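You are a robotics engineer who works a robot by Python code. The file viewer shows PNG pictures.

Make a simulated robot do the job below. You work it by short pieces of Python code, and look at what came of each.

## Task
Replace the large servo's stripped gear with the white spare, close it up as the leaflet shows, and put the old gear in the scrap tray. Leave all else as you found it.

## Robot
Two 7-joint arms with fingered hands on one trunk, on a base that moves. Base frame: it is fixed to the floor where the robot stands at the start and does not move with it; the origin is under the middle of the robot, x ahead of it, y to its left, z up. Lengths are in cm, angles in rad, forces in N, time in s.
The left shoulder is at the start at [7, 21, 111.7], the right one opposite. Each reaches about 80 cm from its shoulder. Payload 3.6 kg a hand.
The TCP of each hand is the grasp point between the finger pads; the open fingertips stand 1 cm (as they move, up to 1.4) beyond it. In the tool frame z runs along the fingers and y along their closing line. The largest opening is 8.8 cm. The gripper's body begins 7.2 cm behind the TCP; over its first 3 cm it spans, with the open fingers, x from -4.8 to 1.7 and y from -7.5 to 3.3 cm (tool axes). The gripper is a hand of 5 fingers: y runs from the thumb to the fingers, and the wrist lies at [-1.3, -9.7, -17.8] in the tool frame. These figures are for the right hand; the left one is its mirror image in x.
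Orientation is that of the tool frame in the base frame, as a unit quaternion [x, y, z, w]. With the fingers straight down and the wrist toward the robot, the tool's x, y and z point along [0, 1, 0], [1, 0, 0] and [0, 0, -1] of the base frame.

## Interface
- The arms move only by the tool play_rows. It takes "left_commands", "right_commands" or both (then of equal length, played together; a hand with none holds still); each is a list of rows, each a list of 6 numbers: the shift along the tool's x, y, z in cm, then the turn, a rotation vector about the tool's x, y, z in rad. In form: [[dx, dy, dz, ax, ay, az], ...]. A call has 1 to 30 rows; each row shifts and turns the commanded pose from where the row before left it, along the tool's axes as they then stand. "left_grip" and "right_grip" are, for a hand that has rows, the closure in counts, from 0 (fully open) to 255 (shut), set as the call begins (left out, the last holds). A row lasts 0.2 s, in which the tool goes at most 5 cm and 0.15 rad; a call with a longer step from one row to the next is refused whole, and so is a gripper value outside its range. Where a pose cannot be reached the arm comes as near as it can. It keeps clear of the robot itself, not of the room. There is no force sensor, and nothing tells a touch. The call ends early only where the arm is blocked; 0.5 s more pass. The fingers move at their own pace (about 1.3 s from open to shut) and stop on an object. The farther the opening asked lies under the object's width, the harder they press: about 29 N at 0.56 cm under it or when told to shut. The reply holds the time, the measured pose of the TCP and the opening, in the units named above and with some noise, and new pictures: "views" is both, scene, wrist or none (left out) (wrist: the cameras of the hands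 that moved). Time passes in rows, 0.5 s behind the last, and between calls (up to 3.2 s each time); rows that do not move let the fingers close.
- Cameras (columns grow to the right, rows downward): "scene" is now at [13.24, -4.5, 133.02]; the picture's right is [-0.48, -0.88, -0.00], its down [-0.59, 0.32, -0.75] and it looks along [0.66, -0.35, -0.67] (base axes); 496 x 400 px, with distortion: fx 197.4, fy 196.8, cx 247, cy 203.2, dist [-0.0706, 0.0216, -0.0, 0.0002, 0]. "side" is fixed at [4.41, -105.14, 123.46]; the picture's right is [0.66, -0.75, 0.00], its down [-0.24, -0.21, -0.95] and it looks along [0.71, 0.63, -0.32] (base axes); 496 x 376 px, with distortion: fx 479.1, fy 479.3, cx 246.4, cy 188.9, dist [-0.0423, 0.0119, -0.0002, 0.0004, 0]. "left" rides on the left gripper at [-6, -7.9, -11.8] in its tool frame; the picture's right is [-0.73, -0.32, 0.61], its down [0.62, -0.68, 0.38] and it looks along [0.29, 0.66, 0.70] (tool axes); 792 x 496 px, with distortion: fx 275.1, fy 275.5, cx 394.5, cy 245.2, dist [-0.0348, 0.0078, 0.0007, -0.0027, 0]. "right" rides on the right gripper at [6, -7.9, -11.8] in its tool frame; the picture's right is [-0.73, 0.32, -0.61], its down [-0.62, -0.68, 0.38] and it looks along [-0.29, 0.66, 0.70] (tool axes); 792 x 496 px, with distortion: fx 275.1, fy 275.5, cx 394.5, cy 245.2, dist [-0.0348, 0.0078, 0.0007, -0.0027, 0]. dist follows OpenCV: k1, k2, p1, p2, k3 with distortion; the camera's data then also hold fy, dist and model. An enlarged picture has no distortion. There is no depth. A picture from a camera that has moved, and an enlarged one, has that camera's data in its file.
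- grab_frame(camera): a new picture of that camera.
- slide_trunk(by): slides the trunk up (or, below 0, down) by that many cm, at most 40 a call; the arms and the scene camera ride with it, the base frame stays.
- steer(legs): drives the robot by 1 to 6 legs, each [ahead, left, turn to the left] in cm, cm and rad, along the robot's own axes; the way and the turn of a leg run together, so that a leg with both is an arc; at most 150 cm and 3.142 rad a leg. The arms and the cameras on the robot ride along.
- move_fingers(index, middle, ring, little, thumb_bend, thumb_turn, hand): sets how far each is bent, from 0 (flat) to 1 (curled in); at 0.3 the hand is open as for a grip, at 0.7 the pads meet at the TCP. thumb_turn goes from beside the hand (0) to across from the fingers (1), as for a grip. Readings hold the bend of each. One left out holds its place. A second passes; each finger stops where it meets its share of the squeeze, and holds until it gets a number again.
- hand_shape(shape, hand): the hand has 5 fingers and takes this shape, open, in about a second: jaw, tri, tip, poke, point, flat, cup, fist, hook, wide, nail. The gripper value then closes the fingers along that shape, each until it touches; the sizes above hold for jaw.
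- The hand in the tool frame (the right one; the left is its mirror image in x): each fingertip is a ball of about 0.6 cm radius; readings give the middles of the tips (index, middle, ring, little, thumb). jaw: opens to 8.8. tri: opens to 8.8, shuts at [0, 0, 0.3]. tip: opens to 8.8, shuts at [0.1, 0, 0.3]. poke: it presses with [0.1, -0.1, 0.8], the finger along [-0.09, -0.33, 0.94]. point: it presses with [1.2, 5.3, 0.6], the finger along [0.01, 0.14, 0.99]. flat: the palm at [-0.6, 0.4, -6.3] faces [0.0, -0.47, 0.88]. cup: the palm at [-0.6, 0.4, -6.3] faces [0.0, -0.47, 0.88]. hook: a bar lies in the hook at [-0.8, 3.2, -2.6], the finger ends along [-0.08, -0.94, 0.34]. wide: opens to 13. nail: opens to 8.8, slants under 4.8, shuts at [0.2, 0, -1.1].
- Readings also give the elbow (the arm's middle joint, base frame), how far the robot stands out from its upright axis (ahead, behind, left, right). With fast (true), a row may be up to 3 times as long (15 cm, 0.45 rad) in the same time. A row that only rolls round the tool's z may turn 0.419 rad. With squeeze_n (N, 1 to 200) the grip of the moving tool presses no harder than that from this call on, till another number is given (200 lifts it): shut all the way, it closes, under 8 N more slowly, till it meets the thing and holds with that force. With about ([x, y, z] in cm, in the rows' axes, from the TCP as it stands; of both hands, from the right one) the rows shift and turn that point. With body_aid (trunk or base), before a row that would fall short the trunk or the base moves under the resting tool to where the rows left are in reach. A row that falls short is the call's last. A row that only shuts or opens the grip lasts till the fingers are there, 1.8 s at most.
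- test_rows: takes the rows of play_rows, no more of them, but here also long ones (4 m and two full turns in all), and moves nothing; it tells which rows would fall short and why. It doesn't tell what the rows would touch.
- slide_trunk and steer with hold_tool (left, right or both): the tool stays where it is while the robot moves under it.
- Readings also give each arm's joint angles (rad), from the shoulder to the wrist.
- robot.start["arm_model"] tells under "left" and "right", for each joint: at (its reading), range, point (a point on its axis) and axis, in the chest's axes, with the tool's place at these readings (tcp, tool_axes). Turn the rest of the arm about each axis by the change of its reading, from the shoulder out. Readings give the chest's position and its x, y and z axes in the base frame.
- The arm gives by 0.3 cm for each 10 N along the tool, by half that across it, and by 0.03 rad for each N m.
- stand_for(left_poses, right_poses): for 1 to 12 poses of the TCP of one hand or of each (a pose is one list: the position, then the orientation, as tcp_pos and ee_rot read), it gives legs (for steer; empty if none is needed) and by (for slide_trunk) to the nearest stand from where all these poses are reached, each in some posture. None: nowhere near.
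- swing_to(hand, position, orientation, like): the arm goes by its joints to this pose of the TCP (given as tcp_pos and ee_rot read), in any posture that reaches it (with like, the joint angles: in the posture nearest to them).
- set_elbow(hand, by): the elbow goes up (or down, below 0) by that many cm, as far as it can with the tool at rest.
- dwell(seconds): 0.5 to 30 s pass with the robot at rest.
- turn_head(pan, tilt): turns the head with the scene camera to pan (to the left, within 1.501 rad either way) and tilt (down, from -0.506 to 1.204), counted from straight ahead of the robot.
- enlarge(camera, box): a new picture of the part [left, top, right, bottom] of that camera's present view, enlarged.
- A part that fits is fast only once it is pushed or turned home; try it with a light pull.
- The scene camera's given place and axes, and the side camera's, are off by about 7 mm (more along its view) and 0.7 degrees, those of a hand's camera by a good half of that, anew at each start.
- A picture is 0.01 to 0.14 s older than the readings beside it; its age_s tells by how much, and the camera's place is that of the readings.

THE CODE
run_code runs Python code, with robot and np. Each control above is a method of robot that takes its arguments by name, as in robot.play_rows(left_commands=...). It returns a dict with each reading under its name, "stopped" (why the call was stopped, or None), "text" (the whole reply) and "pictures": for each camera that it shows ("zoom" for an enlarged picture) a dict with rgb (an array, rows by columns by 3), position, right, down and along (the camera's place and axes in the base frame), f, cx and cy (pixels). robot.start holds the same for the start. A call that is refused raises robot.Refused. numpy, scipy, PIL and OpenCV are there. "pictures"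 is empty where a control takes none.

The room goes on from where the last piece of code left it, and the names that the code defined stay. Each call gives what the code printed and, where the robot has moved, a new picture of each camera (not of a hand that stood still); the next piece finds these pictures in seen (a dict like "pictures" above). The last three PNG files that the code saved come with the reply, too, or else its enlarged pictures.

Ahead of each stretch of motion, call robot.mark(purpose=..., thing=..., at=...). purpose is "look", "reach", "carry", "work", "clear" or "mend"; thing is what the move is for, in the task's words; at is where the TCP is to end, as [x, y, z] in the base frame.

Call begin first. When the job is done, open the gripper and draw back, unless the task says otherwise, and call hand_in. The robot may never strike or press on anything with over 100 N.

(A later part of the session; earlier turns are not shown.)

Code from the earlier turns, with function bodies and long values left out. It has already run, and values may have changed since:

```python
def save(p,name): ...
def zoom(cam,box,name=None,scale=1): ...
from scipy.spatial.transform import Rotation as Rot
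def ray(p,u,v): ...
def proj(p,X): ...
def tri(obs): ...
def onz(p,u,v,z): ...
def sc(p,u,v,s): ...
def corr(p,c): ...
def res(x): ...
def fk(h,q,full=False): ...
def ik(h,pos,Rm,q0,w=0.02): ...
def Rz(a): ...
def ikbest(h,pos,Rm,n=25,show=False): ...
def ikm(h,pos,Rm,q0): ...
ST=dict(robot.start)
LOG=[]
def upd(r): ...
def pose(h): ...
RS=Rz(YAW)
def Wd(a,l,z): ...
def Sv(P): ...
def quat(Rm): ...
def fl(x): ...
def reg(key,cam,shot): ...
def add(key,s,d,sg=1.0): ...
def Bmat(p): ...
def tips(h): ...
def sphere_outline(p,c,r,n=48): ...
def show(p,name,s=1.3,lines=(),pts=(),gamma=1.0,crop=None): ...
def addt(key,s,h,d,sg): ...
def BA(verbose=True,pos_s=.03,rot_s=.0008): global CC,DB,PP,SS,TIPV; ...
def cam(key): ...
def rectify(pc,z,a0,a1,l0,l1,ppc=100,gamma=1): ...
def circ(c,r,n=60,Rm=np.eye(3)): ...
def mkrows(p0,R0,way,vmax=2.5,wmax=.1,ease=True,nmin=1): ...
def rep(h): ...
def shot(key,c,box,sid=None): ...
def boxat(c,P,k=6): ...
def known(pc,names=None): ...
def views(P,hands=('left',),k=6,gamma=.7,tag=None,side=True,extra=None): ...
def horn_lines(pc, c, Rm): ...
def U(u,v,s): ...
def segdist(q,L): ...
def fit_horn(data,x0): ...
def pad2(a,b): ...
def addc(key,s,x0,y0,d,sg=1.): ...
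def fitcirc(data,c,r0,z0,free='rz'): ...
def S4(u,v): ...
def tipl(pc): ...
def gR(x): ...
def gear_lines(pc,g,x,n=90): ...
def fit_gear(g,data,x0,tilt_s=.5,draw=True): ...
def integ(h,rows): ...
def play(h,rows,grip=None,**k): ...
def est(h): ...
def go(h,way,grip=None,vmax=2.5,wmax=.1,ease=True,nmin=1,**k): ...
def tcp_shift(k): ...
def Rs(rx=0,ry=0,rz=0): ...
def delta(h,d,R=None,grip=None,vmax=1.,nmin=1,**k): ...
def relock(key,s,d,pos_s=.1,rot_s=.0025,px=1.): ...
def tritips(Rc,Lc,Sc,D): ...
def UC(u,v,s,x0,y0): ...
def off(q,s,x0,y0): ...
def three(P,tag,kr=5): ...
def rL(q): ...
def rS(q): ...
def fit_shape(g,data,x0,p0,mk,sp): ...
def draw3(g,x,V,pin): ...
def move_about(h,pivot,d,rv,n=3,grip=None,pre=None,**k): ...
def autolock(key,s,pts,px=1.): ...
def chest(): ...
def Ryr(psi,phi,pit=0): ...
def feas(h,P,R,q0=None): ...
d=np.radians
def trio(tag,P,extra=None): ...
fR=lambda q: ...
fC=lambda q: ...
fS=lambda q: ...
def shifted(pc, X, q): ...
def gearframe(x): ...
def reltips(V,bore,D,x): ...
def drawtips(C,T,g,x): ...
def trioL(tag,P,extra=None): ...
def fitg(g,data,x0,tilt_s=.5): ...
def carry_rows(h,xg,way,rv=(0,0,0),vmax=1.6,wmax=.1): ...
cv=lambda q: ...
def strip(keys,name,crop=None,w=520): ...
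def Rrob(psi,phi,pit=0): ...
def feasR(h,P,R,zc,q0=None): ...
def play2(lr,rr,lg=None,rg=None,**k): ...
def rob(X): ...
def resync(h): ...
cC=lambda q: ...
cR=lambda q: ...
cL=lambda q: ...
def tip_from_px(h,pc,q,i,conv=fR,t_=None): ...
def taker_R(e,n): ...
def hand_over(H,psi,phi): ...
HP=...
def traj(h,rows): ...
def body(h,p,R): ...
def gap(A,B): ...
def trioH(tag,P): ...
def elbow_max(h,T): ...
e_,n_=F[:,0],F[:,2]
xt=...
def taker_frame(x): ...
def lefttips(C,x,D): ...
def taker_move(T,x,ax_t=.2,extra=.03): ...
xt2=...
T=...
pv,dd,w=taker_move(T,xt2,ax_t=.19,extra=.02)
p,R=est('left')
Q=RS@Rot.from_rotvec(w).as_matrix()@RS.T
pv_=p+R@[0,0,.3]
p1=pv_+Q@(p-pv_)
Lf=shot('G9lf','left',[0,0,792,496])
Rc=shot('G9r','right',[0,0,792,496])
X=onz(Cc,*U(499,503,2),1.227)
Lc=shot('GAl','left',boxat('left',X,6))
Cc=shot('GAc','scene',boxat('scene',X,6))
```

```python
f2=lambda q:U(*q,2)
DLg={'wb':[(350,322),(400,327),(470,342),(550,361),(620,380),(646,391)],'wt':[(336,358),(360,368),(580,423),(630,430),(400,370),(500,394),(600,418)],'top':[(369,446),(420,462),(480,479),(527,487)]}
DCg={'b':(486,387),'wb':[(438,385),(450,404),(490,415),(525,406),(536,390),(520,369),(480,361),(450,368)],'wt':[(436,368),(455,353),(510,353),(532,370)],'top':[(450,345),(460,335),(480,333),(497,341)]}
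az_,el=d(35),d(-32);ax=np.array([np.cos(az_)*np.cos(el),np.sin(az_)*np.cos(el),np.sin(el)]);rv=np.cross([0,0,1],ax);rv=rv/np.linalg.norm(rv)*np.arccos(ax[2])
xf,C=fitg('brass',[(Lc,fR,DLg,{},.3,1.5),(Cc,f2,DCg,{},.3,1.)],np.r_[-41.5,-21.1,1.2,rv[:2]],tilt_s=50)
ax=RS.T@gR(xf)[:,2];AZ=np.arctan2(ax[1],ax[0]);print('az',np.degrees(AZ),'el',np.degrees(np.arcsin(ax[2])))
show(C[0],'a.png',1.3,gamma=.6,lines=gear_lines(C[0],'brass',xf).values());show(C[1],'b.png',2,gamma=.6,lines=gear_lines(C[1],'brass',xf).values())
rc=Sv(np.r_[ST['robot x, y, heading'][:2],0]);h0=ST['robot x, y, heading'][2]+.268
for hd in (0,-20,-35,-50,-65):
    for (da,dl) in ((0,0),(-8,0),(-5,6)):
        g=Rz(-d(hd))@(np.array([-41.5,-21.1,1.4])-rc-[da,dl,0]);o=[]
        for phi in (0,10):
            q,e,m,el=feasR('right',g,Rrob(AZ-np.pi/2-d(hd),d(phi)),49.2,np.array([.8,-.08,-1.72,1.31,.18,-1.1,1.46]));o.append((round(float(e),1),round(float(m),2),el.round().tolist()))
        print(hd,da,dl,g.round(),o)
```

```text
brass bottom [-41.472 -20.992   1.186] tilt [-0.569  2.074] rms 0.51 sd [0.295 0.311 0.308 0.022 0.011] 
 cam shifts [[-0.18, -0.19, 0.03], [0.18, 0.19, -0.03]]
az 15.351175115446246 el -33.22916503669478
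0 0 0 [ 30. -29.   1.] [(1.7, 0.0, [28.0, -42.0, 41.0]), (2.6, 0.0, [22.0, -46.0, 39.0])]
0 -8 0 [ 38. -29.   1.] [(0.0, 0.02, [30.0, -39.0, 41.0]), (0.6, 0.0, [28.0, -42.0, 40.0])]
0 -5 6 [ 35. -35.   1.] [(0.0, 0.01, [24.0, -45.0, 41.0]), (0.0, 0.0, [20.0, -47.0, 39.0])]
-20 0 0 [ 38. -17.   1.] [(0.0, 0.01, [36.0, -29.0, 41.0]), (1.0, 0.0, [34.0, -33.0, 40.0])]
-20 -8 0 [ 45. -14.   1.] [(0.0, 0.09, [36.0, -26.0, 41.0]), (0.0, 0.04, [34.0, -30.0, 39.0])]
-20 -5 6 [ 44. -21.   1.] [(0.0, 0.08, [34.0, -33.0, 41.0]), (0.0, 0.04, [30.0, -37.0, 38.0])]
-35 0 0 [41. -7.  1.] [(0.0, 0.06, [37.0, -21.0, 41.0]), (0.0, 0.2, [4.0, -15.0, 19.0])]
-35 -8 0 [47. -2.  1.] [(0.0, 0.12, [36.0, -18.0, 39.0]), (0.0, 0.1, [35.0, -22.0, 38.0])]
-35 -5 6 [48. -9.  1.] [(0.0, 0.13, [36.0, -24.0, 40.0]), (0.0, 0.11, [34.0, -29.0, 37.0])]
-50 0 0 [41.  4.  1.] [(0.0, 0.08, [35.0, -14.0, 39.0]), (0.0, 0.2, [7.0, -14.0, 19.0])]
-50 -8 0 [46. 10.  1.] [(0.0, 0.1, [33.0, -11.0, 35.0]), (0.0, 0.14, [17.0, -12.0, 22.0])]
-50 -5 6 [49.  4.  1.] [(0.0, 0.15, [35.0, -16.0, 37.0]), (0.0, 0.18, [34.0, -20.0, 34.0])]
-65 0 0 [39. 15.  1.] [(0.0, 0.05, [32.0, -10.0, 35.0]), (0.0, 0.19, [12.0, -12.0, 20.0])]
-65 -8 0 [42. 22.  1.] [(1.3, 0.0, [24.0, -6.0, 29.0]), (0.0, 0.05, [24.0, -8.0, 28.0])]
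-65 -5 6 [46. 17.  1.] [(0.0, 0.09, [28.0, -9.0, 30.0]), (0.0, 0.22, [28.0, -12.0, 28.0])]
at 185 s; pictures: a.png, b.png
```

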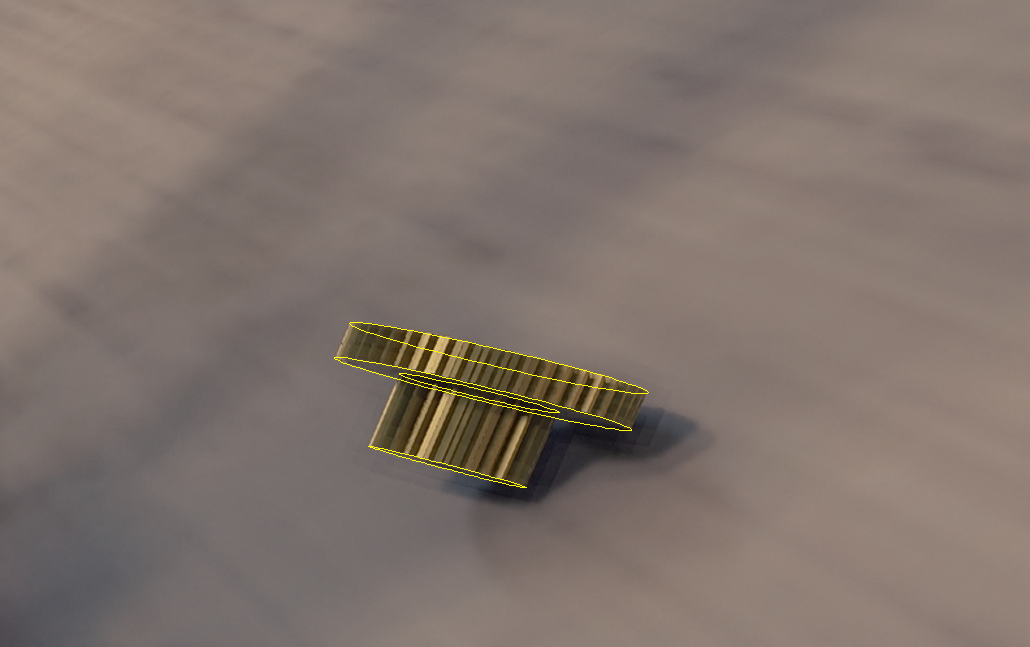

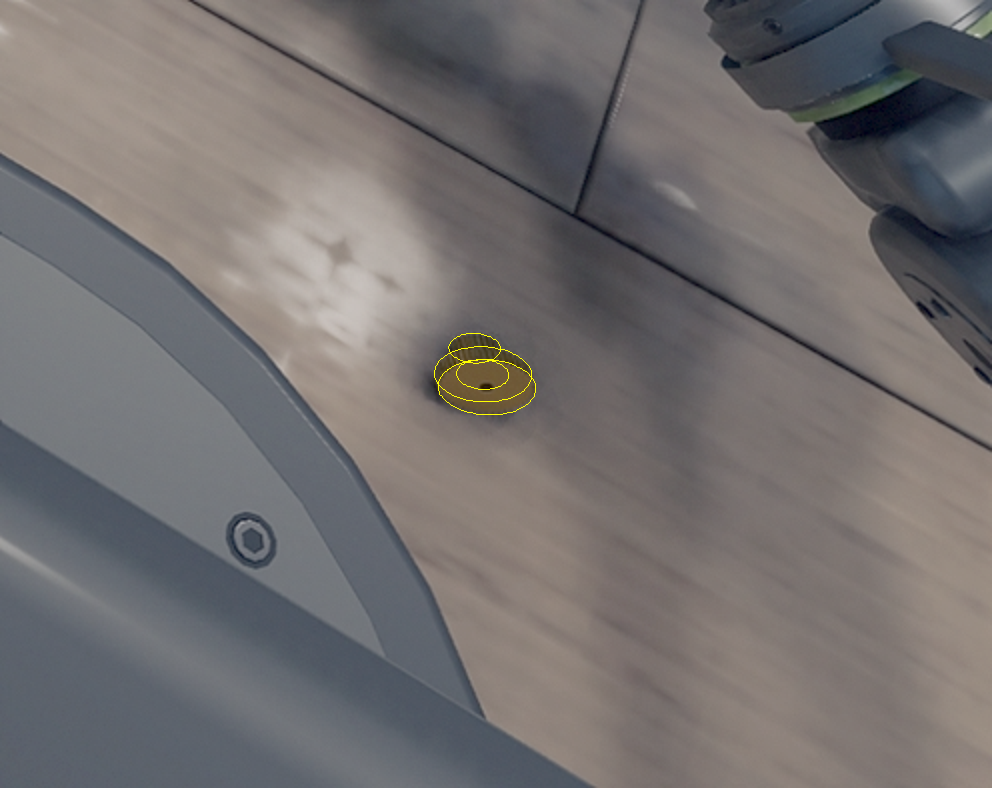

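```python
# curled little finger in the tool frame, from the stored pictures at t=129
lg=[l for l in LOG if abs(l.get('time',0)-129.3)<.05 and 'right_tcp_pos' in l][0];p_=np.array(lg['right_tcp_pos']);R_=Rot.from_quat(lg['right_ee_rot']).as_matrix()
for nme,a,b in (('little PIP hub',(678,243),(350,147)),('little DIP hub',(688,42),(365,197)),('index DIP hub',(622,543),(412,287))):
    X,e=tri([(cam('P6left'),)+U(*a,1.3),(cam('P6side'),)+U(*b,2)]);print(nme,R_.T@(X-p_),e)
# for the left hand phi>0 is pronation (camera side down), phi<0 supination
print('floor pick')
for g in ((30,-12),(32,0),(32,8),(36,0),(36,10)):
    o=[]
    for phi in (-30,-42):
        q,e,m,el=feasR('left',(g[0],g[1],1.35),Rrob(AZ-np.pi/2,d(phi)),49.2,np.array([.8,.3,-1.6,1.4,1.2,-.5,-.3]));o.append((round(float(e),1),round(float(m),2),el.round().tolist()))
    print(g,o)
print('insertion')
for g in ((52,15),(52,22),(52,30),(47,25),(56,25)):
    o=[]
    for psi in (-35,-42,-50):
        best=None
        for q0 in ([.9,.47,-1.69,1.97,-.47,-.85,.15],[.35,.38,-1.09,1.93,-.45,-.6,-.46],[1.7,0,-2.3,1.9,.4,-1.3,1.2]):
            q,e,m,el=feasR('left',(g[0],g[1],87.5),Rrob(d(psi),d(80)),112,np.array(q0))
            if best is None or m-e>best[1]-best[0]: best=(round(float(e),1),round(float(m),2),el.round().tolist())
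        o.append(best)
    print(g,o)
```

```text
little PIP hub [-3.855  2.373 -3.217] [0.004 0.004]
little DIP hub [-3.301  0.462 -3.51 ] [0.011 0.011]
index DIP hub [-0.364  3.085 -0.987] [0.005 0.005]
floor pick
(30, -12) [(0.0, 0.63, [26.0, 25.0, 25.0]), (0.0, 0.55, [26.0, 24.0, 25.0])]
(32, 0) [(0.0, 0.6, [24.0, 35.0, 28.0]), (0.0, 0.48, [25.0, 33.0, 27.0])]
(32, 8) [(0.0, 0.56, [22.0, 40.0, 30.0]), (0.0, 0.42, [24.0, 38.0, 29.0])]
(36, 0) [(0.0, 0.56, [26.0, 33.0, 28.0]), (0.0, 0.41, [27.0, 30.0, 28.0])]
(36, 10) [(0.0, 0.5, [24.0, 39.0, 30.0]), (0.0, 0.34, [26.0, 36.0, 30.0])]
insertion
(52, 15) [(0.0, 0.4, [10.0, 20.0, 81.0]), (0.0, 0.44, [10.0, 23.0, 81.0]), (0.0, 0.38, [9.0, 26.0, 82.0])]
(52, 22) [(0.0, 0.41, [9.0, 24.0, 81.0]), (0.0, 0.37, [8.0, 27.0, 82.0]), (0.0, 0.33, [8.0, 31.0, 83.0])]
(52, 30) [(0.0, 0.38, [8.0, 29.0, 82.0]), (0.0, 0.35, [7.0, 32.0, 83.0]), (0.0, 0.34, [6.0, 38.0, 86.0])]
(47, 25) [(0.0, 0.24, [3.0, 26.0, 82.0]), (0.0, 0.2, [3.0, 29.0, 83.0]), (0.0, 0.18, [2.0, 35.0, 85.0])]
(56, 25) [(0.0, 0.53, [12.0, 26.0, 82.0]), (0.0, 0.48, [11.0, 29.0, 83.0]), (0.0, 0.46, [11.0, 33.0, 84.0])]
at 185 s; pictures: none, as the robot has not moved
```

```python
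robot.mark(purpose='mend',thing='brass gear',at=fl(Wd(-41.3,-21,1.4)))
pl,Rl=est('left');pr,Rr=est('right')
lr=[[0.]*6]*3+mkrows(pl,Rl,[(pl-5*Rl[:,2],Rl)],vmax=1.5)
RV=Ryr(d(62),0)
rr=[[0.]*6]*3+mkrows(pr,Rr,[(pr-4*Rr[:,2],Rr),(Wd(-31,-15,12),Ryr(d(30),d(50))),(Wd(-34.5,-14,11),RV)],vmax=1.8,wmax=.14)
n=max(len(lr),len(rr));t=robot.test_rows(left_commands=lr+[[0.]*6]*(n-len(lr)),right_commands=rr+[[0.]*6]*(n-len(rr)));print(n,t['text'][:60])
TL,TR=traj('left',lr+[[0.]*6]*(n-len(lr))),traj('right',rr+[[0.]*6]*(n-len(rr)))
G_=[round(float(gap(body('left',*a),body('right',*b))),1) for a,b in zip(TL,TR)];print(G_);EM=elbow_max('left',TL);print(EM[-1])
print('floor',min(round(float((body('right',*b)[:,2]-HP[:,3]).min()),1) for b in TR))
if t['text'].startswith('every') and min(G_[6:])>1.5 and max(e[1] for e in EM)<45:
    r=play2(lr,rr,lg=140,rg=140)
    r=upd(robot.steer(legs=[[-3,-28,0]]));print(ST['robot x, y, heading'],ST['stands out'],Sv(np.r_[ST['robot x, y, heading'][:2],0]))
    r=upd(robot.hand_shape(shape='tip',hand='left'))
    for h in('left','right'): resync(h);rep(h)
    Gf=Wd(*xf[:3]);print(rob(Gf))
    Rc=shot('GBr','right',boxat('right',Gf,6));show(Rc,'a.png',1.3,gamma=.6,lines=gear_lines(Rc,'brass',xf).values())
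    Cc=shot('GBc','scene',boxat('scene',Gf,6));show(Cc,'b.png',2,gamma=.6,lines=gear_lines(Cc,'brass',xf).values())
```

```text
22 every row is in reach
left fingertips at the last pose, as n
[1.7, 1.7, 1.7, 1.6, 2.4, 4.0, 6.0, 6.7, 6.8, 7.0, 7.3, 7.4, 7.3, 6.6, 6.0, 5.4, 5.1, 4.9, 4.9, 5.0, 5.2, 5.3]
(40.3, 40.2)
floor 6.4
left t 190.7 tcp [-28.735  -3.929  15.04 ] rot [-0.601 -0.715 -1.302] w 3.96 q [0.852, 0.473, -1.583, 1.573, 0.251, 0.312, 0.62]
   tips [[-0.7, 2.61, 0.29], [0.72, 2.54, 0.3], [2.17, -0.63, -4.68], [3.04, -0.59, -5.18], [0.0, -2.68, 0.1]] [0.52, 0.52, 0.95, 0.96, 0.52, 1.0]
   tipsS [[-29.09, -5.94, 16.84], [-27.7, -5.65, 16.78], [-29.03, -2.29, 12.94]]
   meas-cmd [ 0.058 -0.005 -0.161 -0.001 -0.001  0.001]
right t 190.7 tcp [-34.379 -14.004  10.94 ] rot [ 0.003 -0.003  1.081] w 3.97 q [1.449, 1.269, -2.185, 2.115, -1.909, 0.34, 2.96]
   tips [[-0.03, 2.68, 0.31], [-0.74, -0.33, -3.91], [-2.12, -0.61, -4.7], [-2.99, -0.73, -5.17], [-0.01, -2.68, 0.3]] [0.52, 0.93, 0.95, 0.96, 0.52, 1.0]
   tipsS [[-33.09, -11.65, 10.64], [-33.88, -14.66, 14.85], [-35.63, -16.37, 10.63]]
   meas-cmd [ 0.082 -0.003  0.024  0.003  0.003 -0.003]
[-15.58, -31.52, -0.268] [46.8, 26.7, 38.7, 56.9] [-73.767 -19.51    0.   ]
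left t 193.5 tcp [-31.505 -31.342  15.21 ] rot [-0.603 -0.714 -1.304] w 8.1 q [0.852, 0.473, -1.583, 1.573, 0.251, 0.314, 0.62]
   tips [[-0.04, 4.9, 0.21], [0.75, -0.3, -3.75], [2.17, -0.63, -4.68], [3.04, -0.59, -5.18], [-0.02, -5.03, 0.07]] [0.32, 0.91, 0.95, 0.96, 0.33, 0.97]
   tipsS [[-30.96, -34.64, 18.8], [-31.28, -28.21, 17.42], [-32.08, -28.18, 11.34]]
right t 193.5 tcp [-37.336 -41.301  10.99 ] rot [ 0.003 -0.003  1.076] w 3.97 q [1.447, 1.269, -2.185, 2.114, -1.908, 0.34, 2.958]
   tips [[-0.03, 2.68, 0.31], [-0.74, -0.33, -3.91], [-2.12, -0.61, -4.7], [-2.99, -0.73, -5.17], [-0.01, -2.68, 0.3]] [0.52, 0.93, 0.95, 0.96, 0.52, 1.0]
   tipsS [[-36.04, -38.96, 10.69], [-36.84, -41.96, 14.9], [-38.6, -43.66, 10.68]]
[32.291 -1.504  1.186]
at 194 s; pictures: scene, right, left, side, a.png, b.png
```

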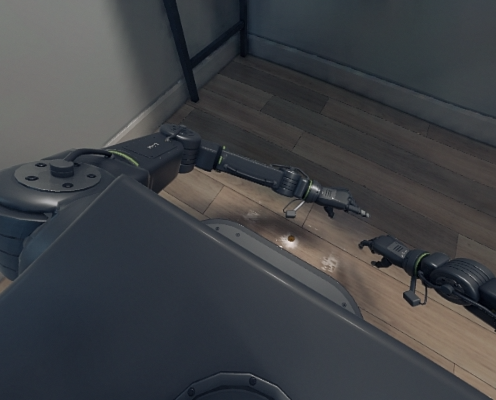

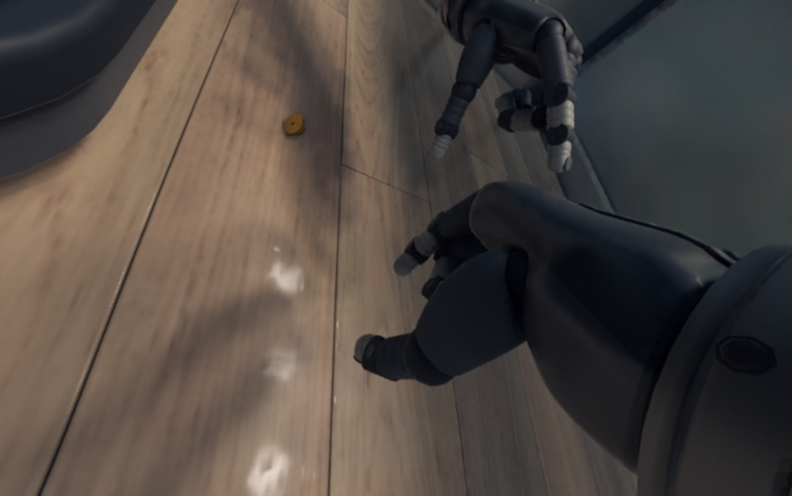

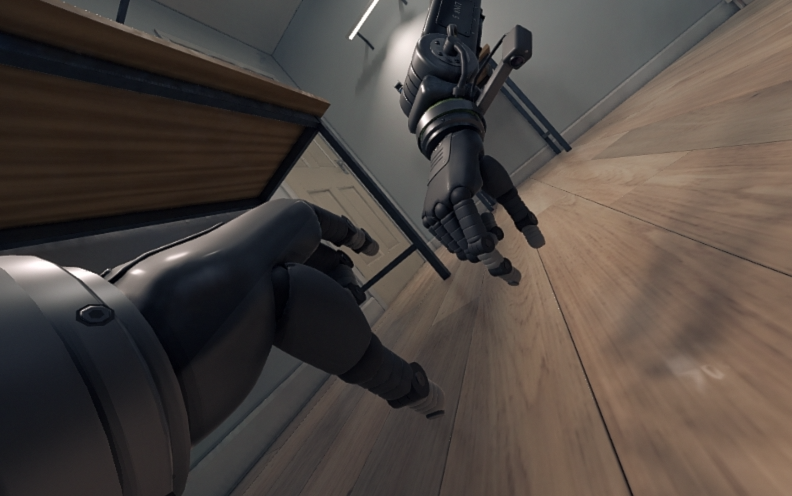

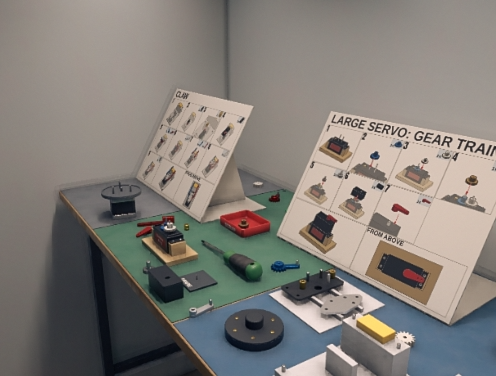

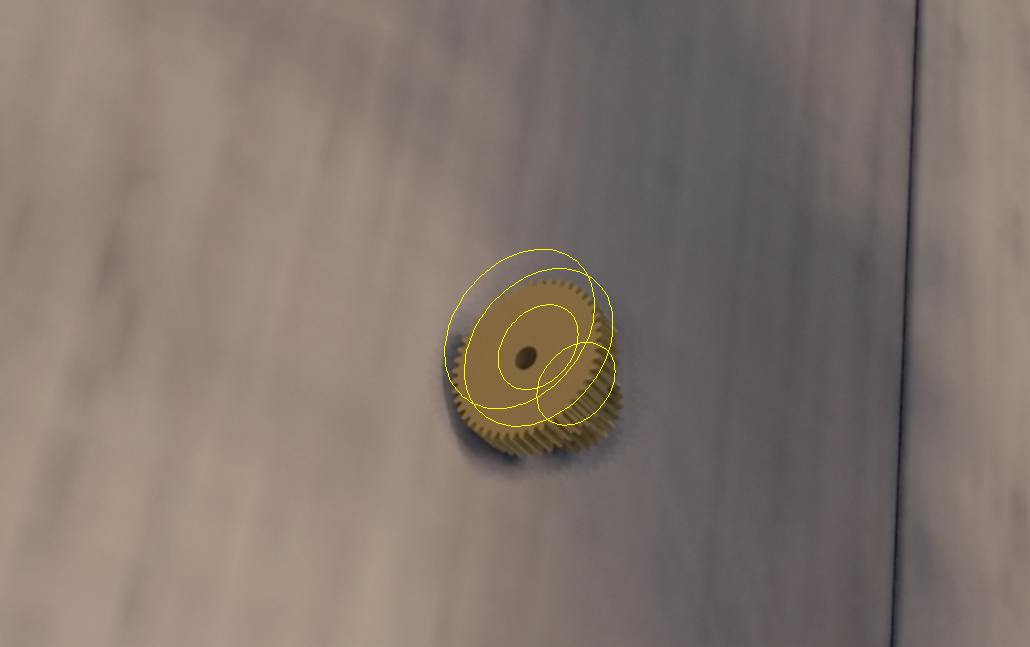

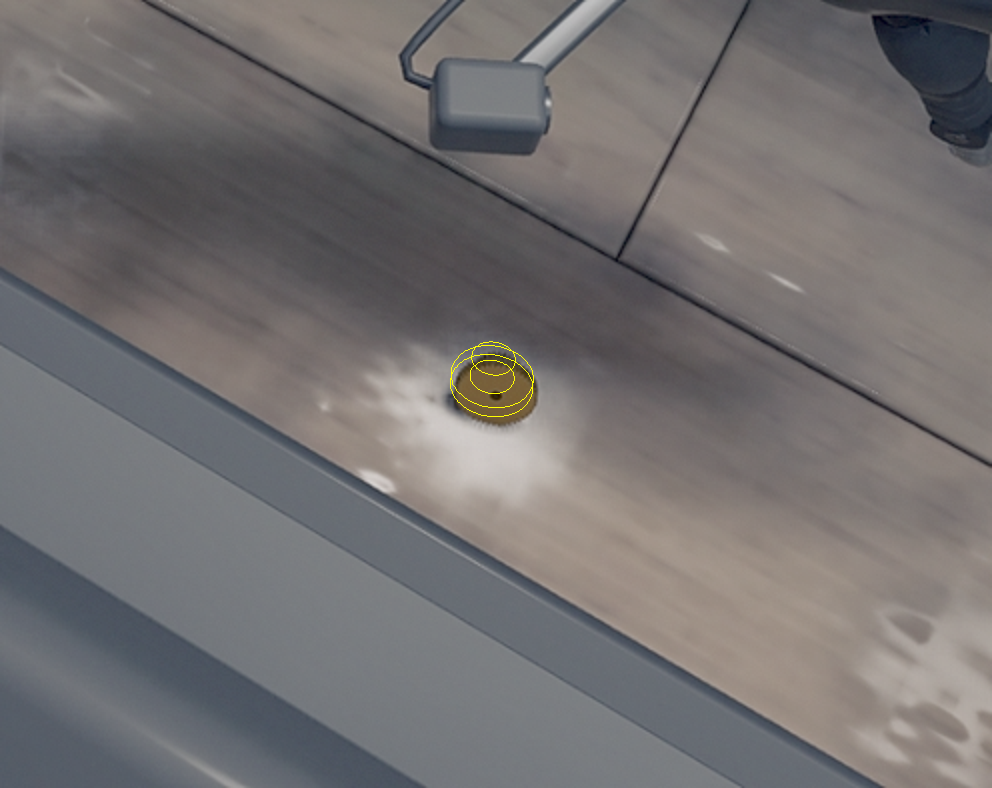

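```python
DRf={'b':(526,358),'wb':[(550,279),(585,290),(601,330),(590,385),(555,422),(505,440),(468,420),(452,375),(465,330),(500,295)],'wt':[(620,345),(530,456),(565,443)],'top':[(622,405),(608,435),(578,452)]}
xf,C=fitg('brass',[(Rc,fR,DRf,{},.15,1.),(Cc,f2,{'b':(496,395),'wb':[(453,395),(470,418),(500,424),(530,412),(538,392),(520,370)]},{},.3,1.)],xf,tilt_s=50)
ax=RS.T@gR(xf)[:,2];print('az',np.degrees(np.arctan2(ax[1],ax[0])),'el',np.degrees(np.arcsin(ax[2])))
Xs=[Sv(onz(Cc,*f2((496,395)),1.21)),Sv(onz(Rc,*fR((526,358)),1.21))];print(Xs)
xf[:3]=np.mean(Xs,0);AZ=(AZ+np.arctan2(ax[1],ax[0]))/2;Cf=xf[:3]+.2*ax
RP=Ryr(AZ-np.pi/2,d(-40))
pl,Rl=est('left');Rmid=Rl@Rot.from_rotvec(.6*Rot.from_matrix(Rl.T@RP).as_rotvec()).as_matrix()
lr=mkrows(pl,Rl,[(Wd(-38.5,-24,9),Rmid),(Wd(*(Cf+[0,0,2.5]))-RP@[0,0,.3],RP)],vmax=2,wmax=.12)
t=robot.test_rows(left_commands=lr);print(len(lr),t['text'][:60])
TL=traj('left',lr);print([round(float(gap(body('left',*a),body('right',*est('right')))),1) for a in TL]);print('floor',[round(float((body('left',*b)[:,2]-HP[:,3]).min()),1) for b in TL]);print(elbow_max('left',TL)[-1])
if t['text'].startswith('every'):
    robot.mark(purpose='mend',thing='brass gear',at=fl(Wd(*Cf)))
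    r=play('left',lr,grip=150)
    def trioF(tag,P):
        o={}
        o['left']=pc=shot(tag+'left','left',boxat('left',P,5));show(pc,'a.png',1.3,gamma=.6)
        o['right']=pc=shot(tag+'right','right',boxat('right',P,6));show(pc,'b.png',1.3,gamma=.6)
        o['scene']=pc=shot(tag+'scene','scene',boxat('scene',P,6));show(pc,'c.png',3,gamma=.6,crop=(90,60,410,330))
        return o
    V=trioF('U0',Wd(*Cf)+[0,0,1.2])
```

```text
brass bottom [-41.343 -21.293   1.048] tilt [-0.62   2.062] rms 0.65 sd [0.152 0.177 0.186 0.026 0.017] 
 cam shifts [[-0.05, 0.02, -0.01], [0.23, -0.07, 0.04]]
az 16.735120355041712 el -33.39741741574995
[array([-41.651, -21.226,   1.21 ]), array([-41.33 , -21.484,   1.21 ])]
13 every row is in reach
left fingertips at the last pose, as n
[5.2, 5.1, 5.3, 5.8, 6.4, 7.3, 8.5, 9.4, 10.1, 11.0, 11.8, 12.5, 13.0]
floor [12.1, 11.6, 11.0, 10.2, 9.5, 8.6, 7.8, 7.0, 5.9, 4.9, 4.0, 3.4, 2.9]
(5.5, 14.1)
left t 196.9 tcp [-41.179 -21.263   3.81 ] rot [-0.593  0.452 -1.237] w 3.48 q [1.389, 0.209, -2.519, 1.443, 0.305, 0.517, 1.625]
   tips [[0.01, 2.4, 0.39], [0.63, -0.32, -4.05], [2.17, -0.63, -4.68], [2.95, -0.57, -5.22], [-0.03, -2.48, 0.26]] [0.53, 0.93, 0.95, 0.96, 0.54, 1.0]
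   tipsS [[-40.76, -23.64, 3.5], [-38.3, -20.12, 6.52], [-42.04, -18.93, 3.64]]
   meas-cmd [-0.034 -0.009 -0.019  0.004 -0.001 -0.003] mean [-0.017 -0.005 -0.01   0.002 -0.001 -0.001]
at 197 s; pictures: scene, left, side, a.png, b.png, c.png
```

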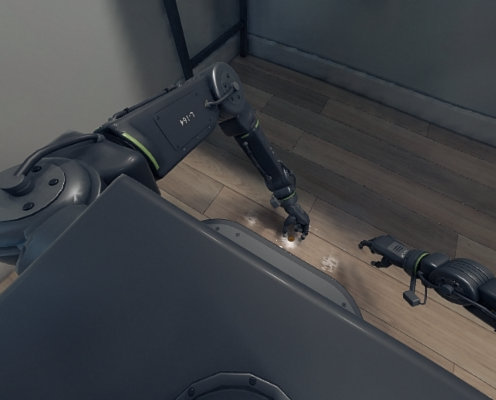

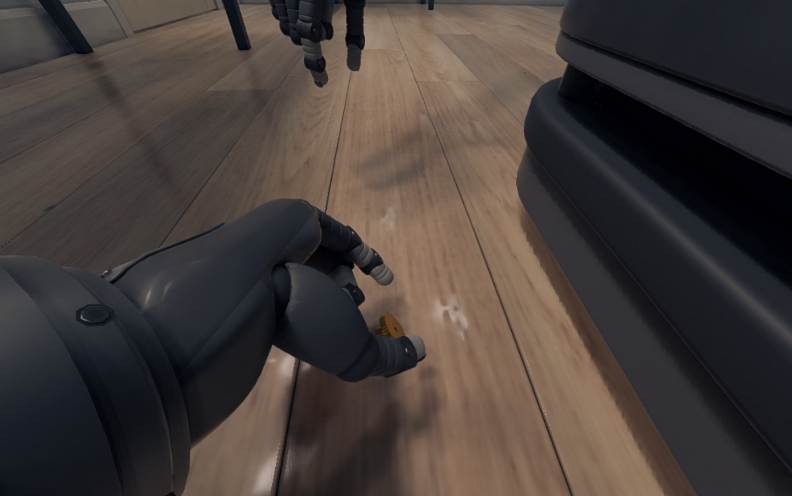

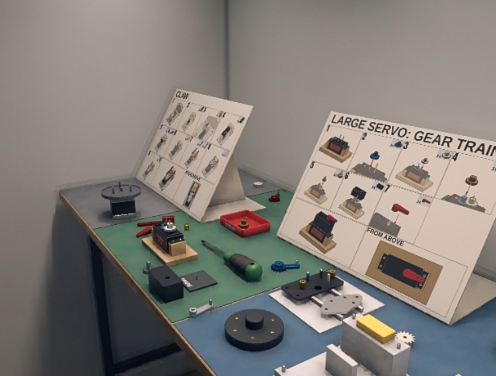

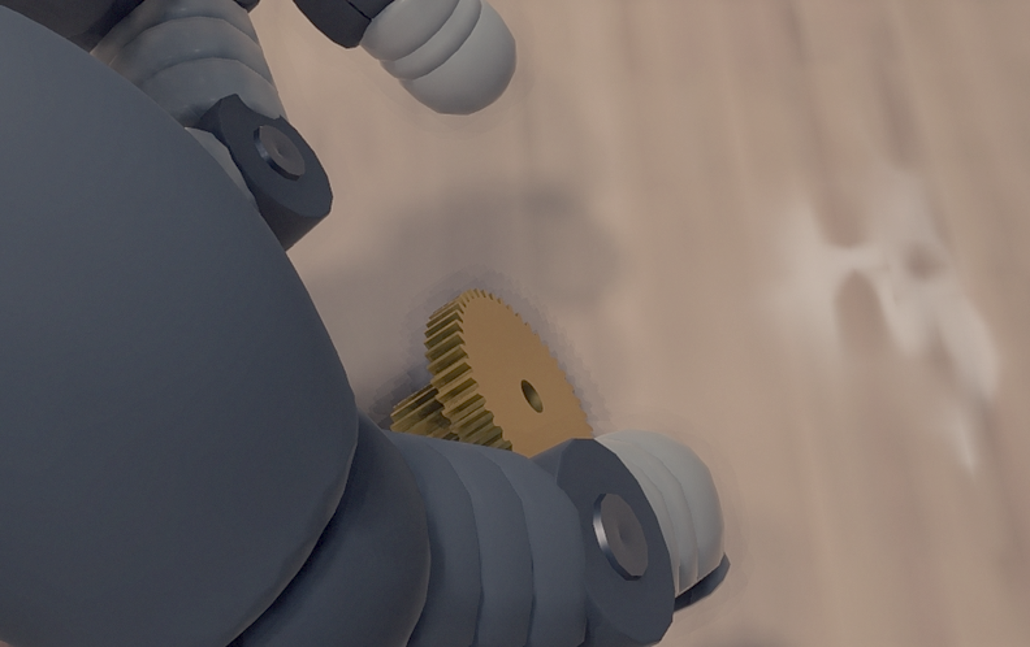

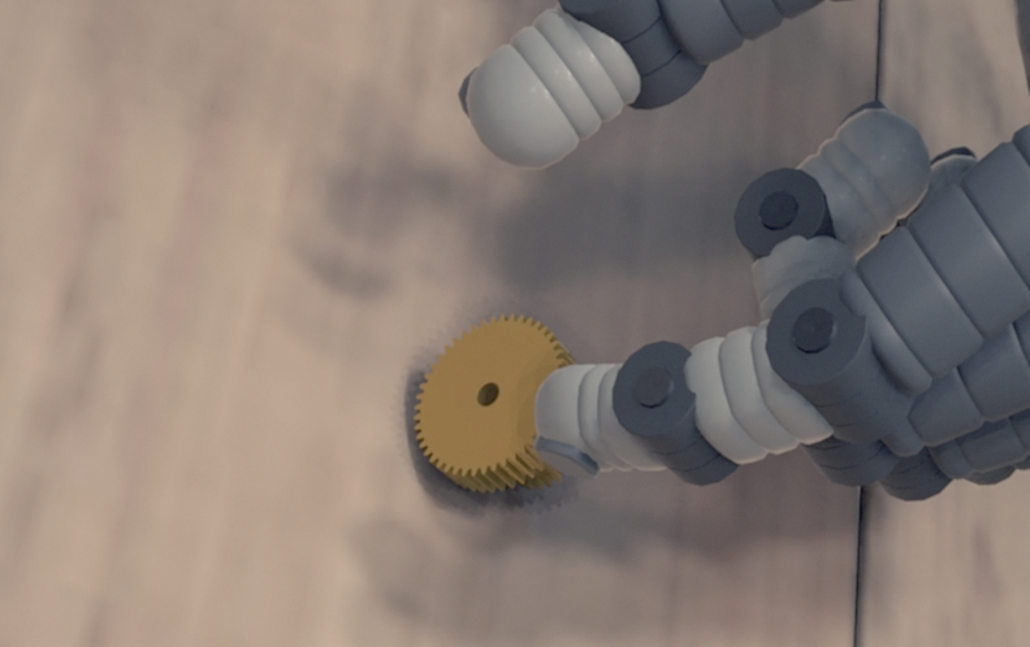

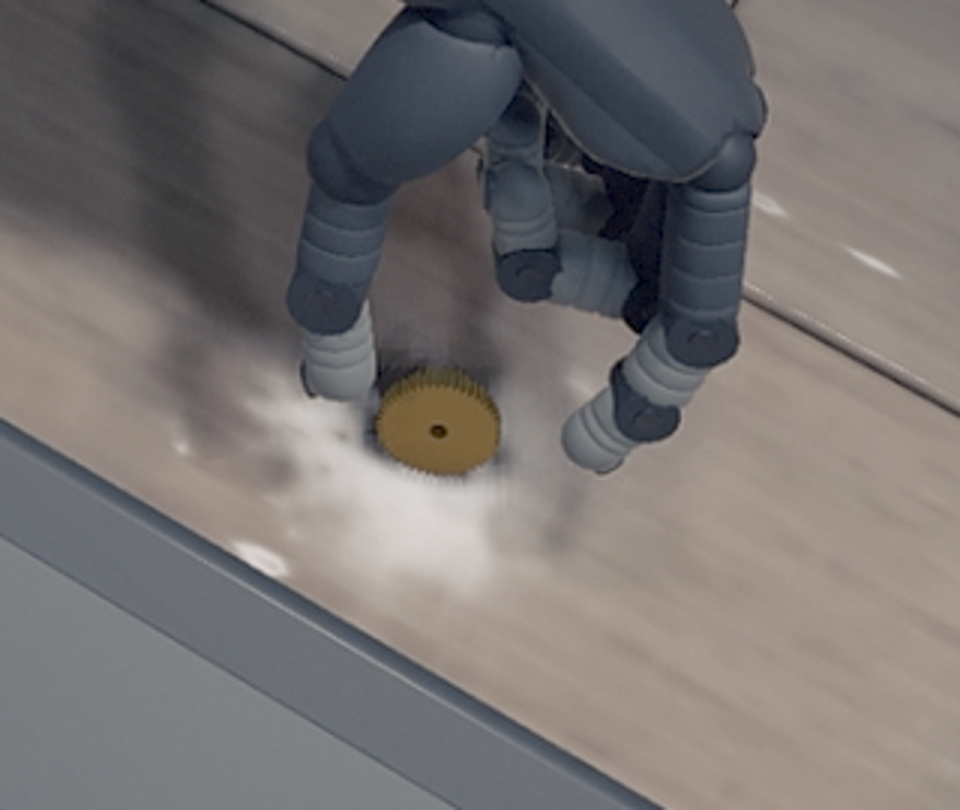

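```python
def pinch_meas(V,DLl,DRr,DCc,tp,x0):
    x_,C=fitg('brass',[(V['left'],fR,DLl,{},.15,1.2),(V['right'],fR,DRr,{},.15,1.2),(V['scene'],fC,DCc,{},.3,1.)],x0,tilt_s=50)
    a_=RS.T@gR(x_)[:,2];print('az',np.degrees(np.arctan2(a_[1],a_[0])),'el',np.degrees(np.arcsin(a_[2])));out={}
    for (nme,qs),i in zip(tp.items(),(0,4)):
        X,er=tri([(c,)+tuple(f(q)) for c,f,q in zip(C,(fR,fR,fC),qs) if q is not None]);out[nme]=Sv(X)
        print(nme,'axial,lat,up',(Sv(X)-x_[:3])@gearframe(x_),'res',er,'| left only',(Sv(tip_from_px('left',C[0],qs[0],i))-x_[:3])@gearframe(x_))
    for pc,nm,s,cr in zip(C,'abc',(1.3,1.3,3),(None,None,(90,60,410,330))):
        show(pc,nm+'.png',s,gamma=.6,crop=cr,lines=list(gear_lines(pc,'brass',x_).values())+[sphere_outline(pc,Wd(*out[k]),r_) for k,r_ in zip(out,(.57,.68))])
    print('move',x_[:3]+gearframe(x_)@[.2,0,0]-(out['index']+out['thumb'])/2)
    return x_,out,C
xu,T,C=pinch_meas(V,{'b':(532,396),'wb':[(478,290),(500,300),(530,328),(560,368),(585,415),(460,305),(462,345),(480,395),(508,445)],'wt':[(432,315),(425,345),(430,375),(452,432)],'top':[(392,408),(391,425)]},
 {'b':(488,394),'wb':[(513,316),(545,327),(560,355),(470,331),(432,365),(415,412),(428,458),(465,476),(510,462)],'wt':[(490,492),(525,482)],'top':[(560,478),(540,488)]},
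 {'b':(438,431),'wb':[(376,430),(390,460),(440,478),(485,465),(502,430),(485,398),(440,385),(395,398)]},
 {'index':[(456,54),(588,417),(593,441)],'thumb':[(638,517),(529,107),(340,367)]},xf)
```

```text
brass bottom [-41.417 -21.191   1.002] tilt [-0.587  2.051] rms 0.6 sd [0.13  0.12  0.141 0.02  0.008] 
 cam shifts [[0.08, -0.02, -0.05], [-0.14, 0.0, 0.05], [0.18, 0.04, -0.02]]
az 15.984302660147598 el -32.21019470858611
index axial,lat,up [-1.352 -2.45   2.023] res [0.012 0.038 0.042] | left only [-1.326 -2.478  1.974]
thumb axial,lat,up [-1.373  2.431  2.174] res [0.017 0.046 0.04 ] | left only [-1.374  2.445  2.165]
move [ 0.193  0.065 -2.608]
at 197 s; pictures: a.png, b.png, c.png
```

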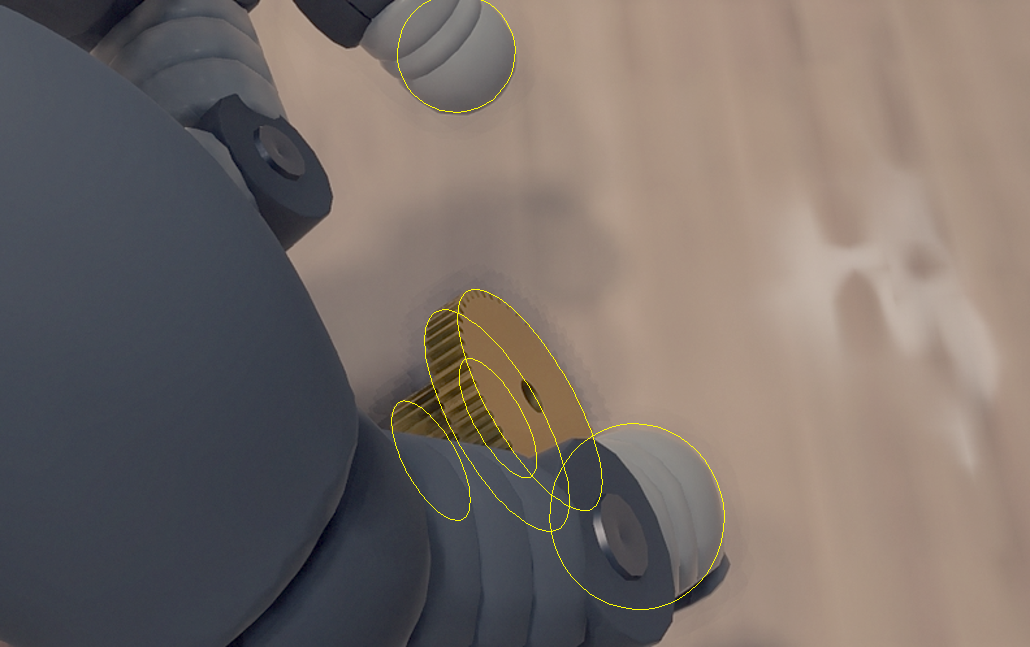

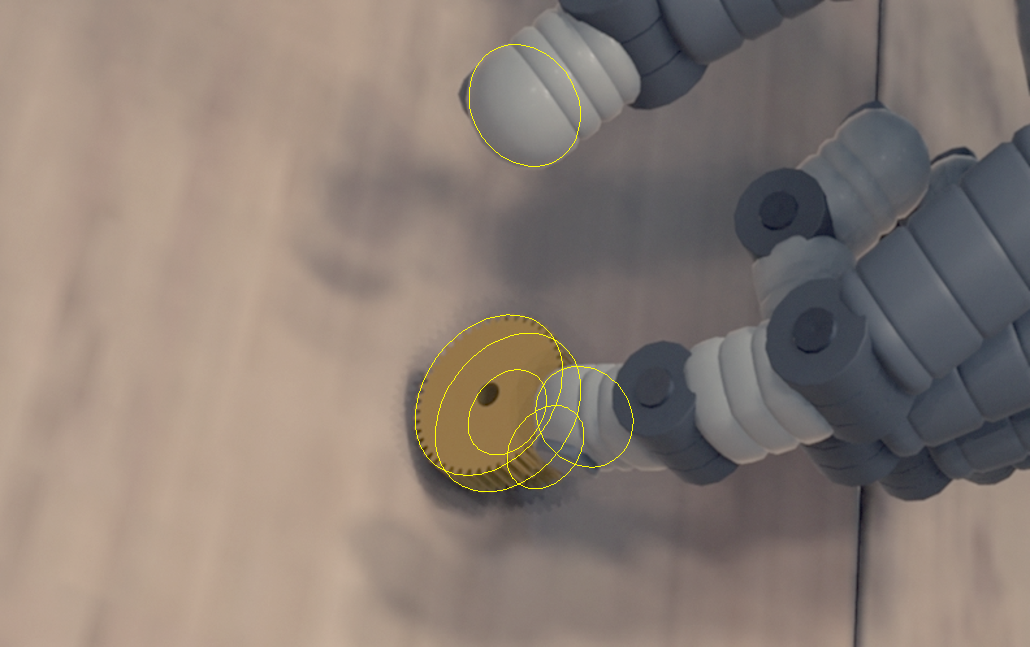

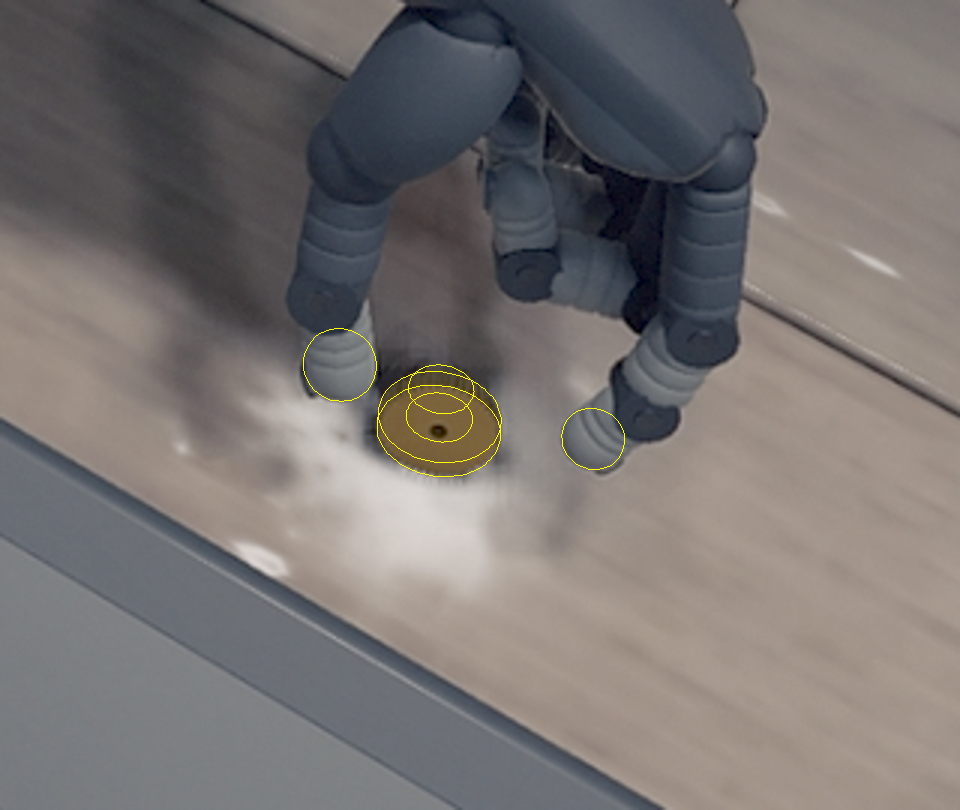

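```python
r=delta('left',(.19,.065,-2.57),grip=163,vmax=.6)
V=trioF('U1',Wd(*xu[:3])+[0,0,.4])
```

```text
left t 198.5 tcp [-40.994 -21.182   1.36 ] rot [-0.593  0.452 -1.237] w 3.2 q [1.271, 0.243, -2.416, 1.34, 0.086, 0.536, 1.751]
   tips [[-0.06, 2.08, 0.3], [0.63, -0.32, -4.05], [2.11, -0.61, -4.59], [3.02, -0.65, -5.19], [0.05, -2.31, 0.35]] [0.56, 0.93, 0.95, 0.96, 0.56, 1.0]
   tipsS [[-40.65, -23.25, 1.16], [-38.12, -20.04, 4.07], [-41.81, -19.01, 1.07]]
   meas-cmd [-0.037  0.012  0.101  0.004 -0.001 -0.003] mean [-0.024  0.001  0.027  0.003 -0.001 -0.002]
at 199 s; pictures: scene, left, side, a.png, b.png, c.png
```

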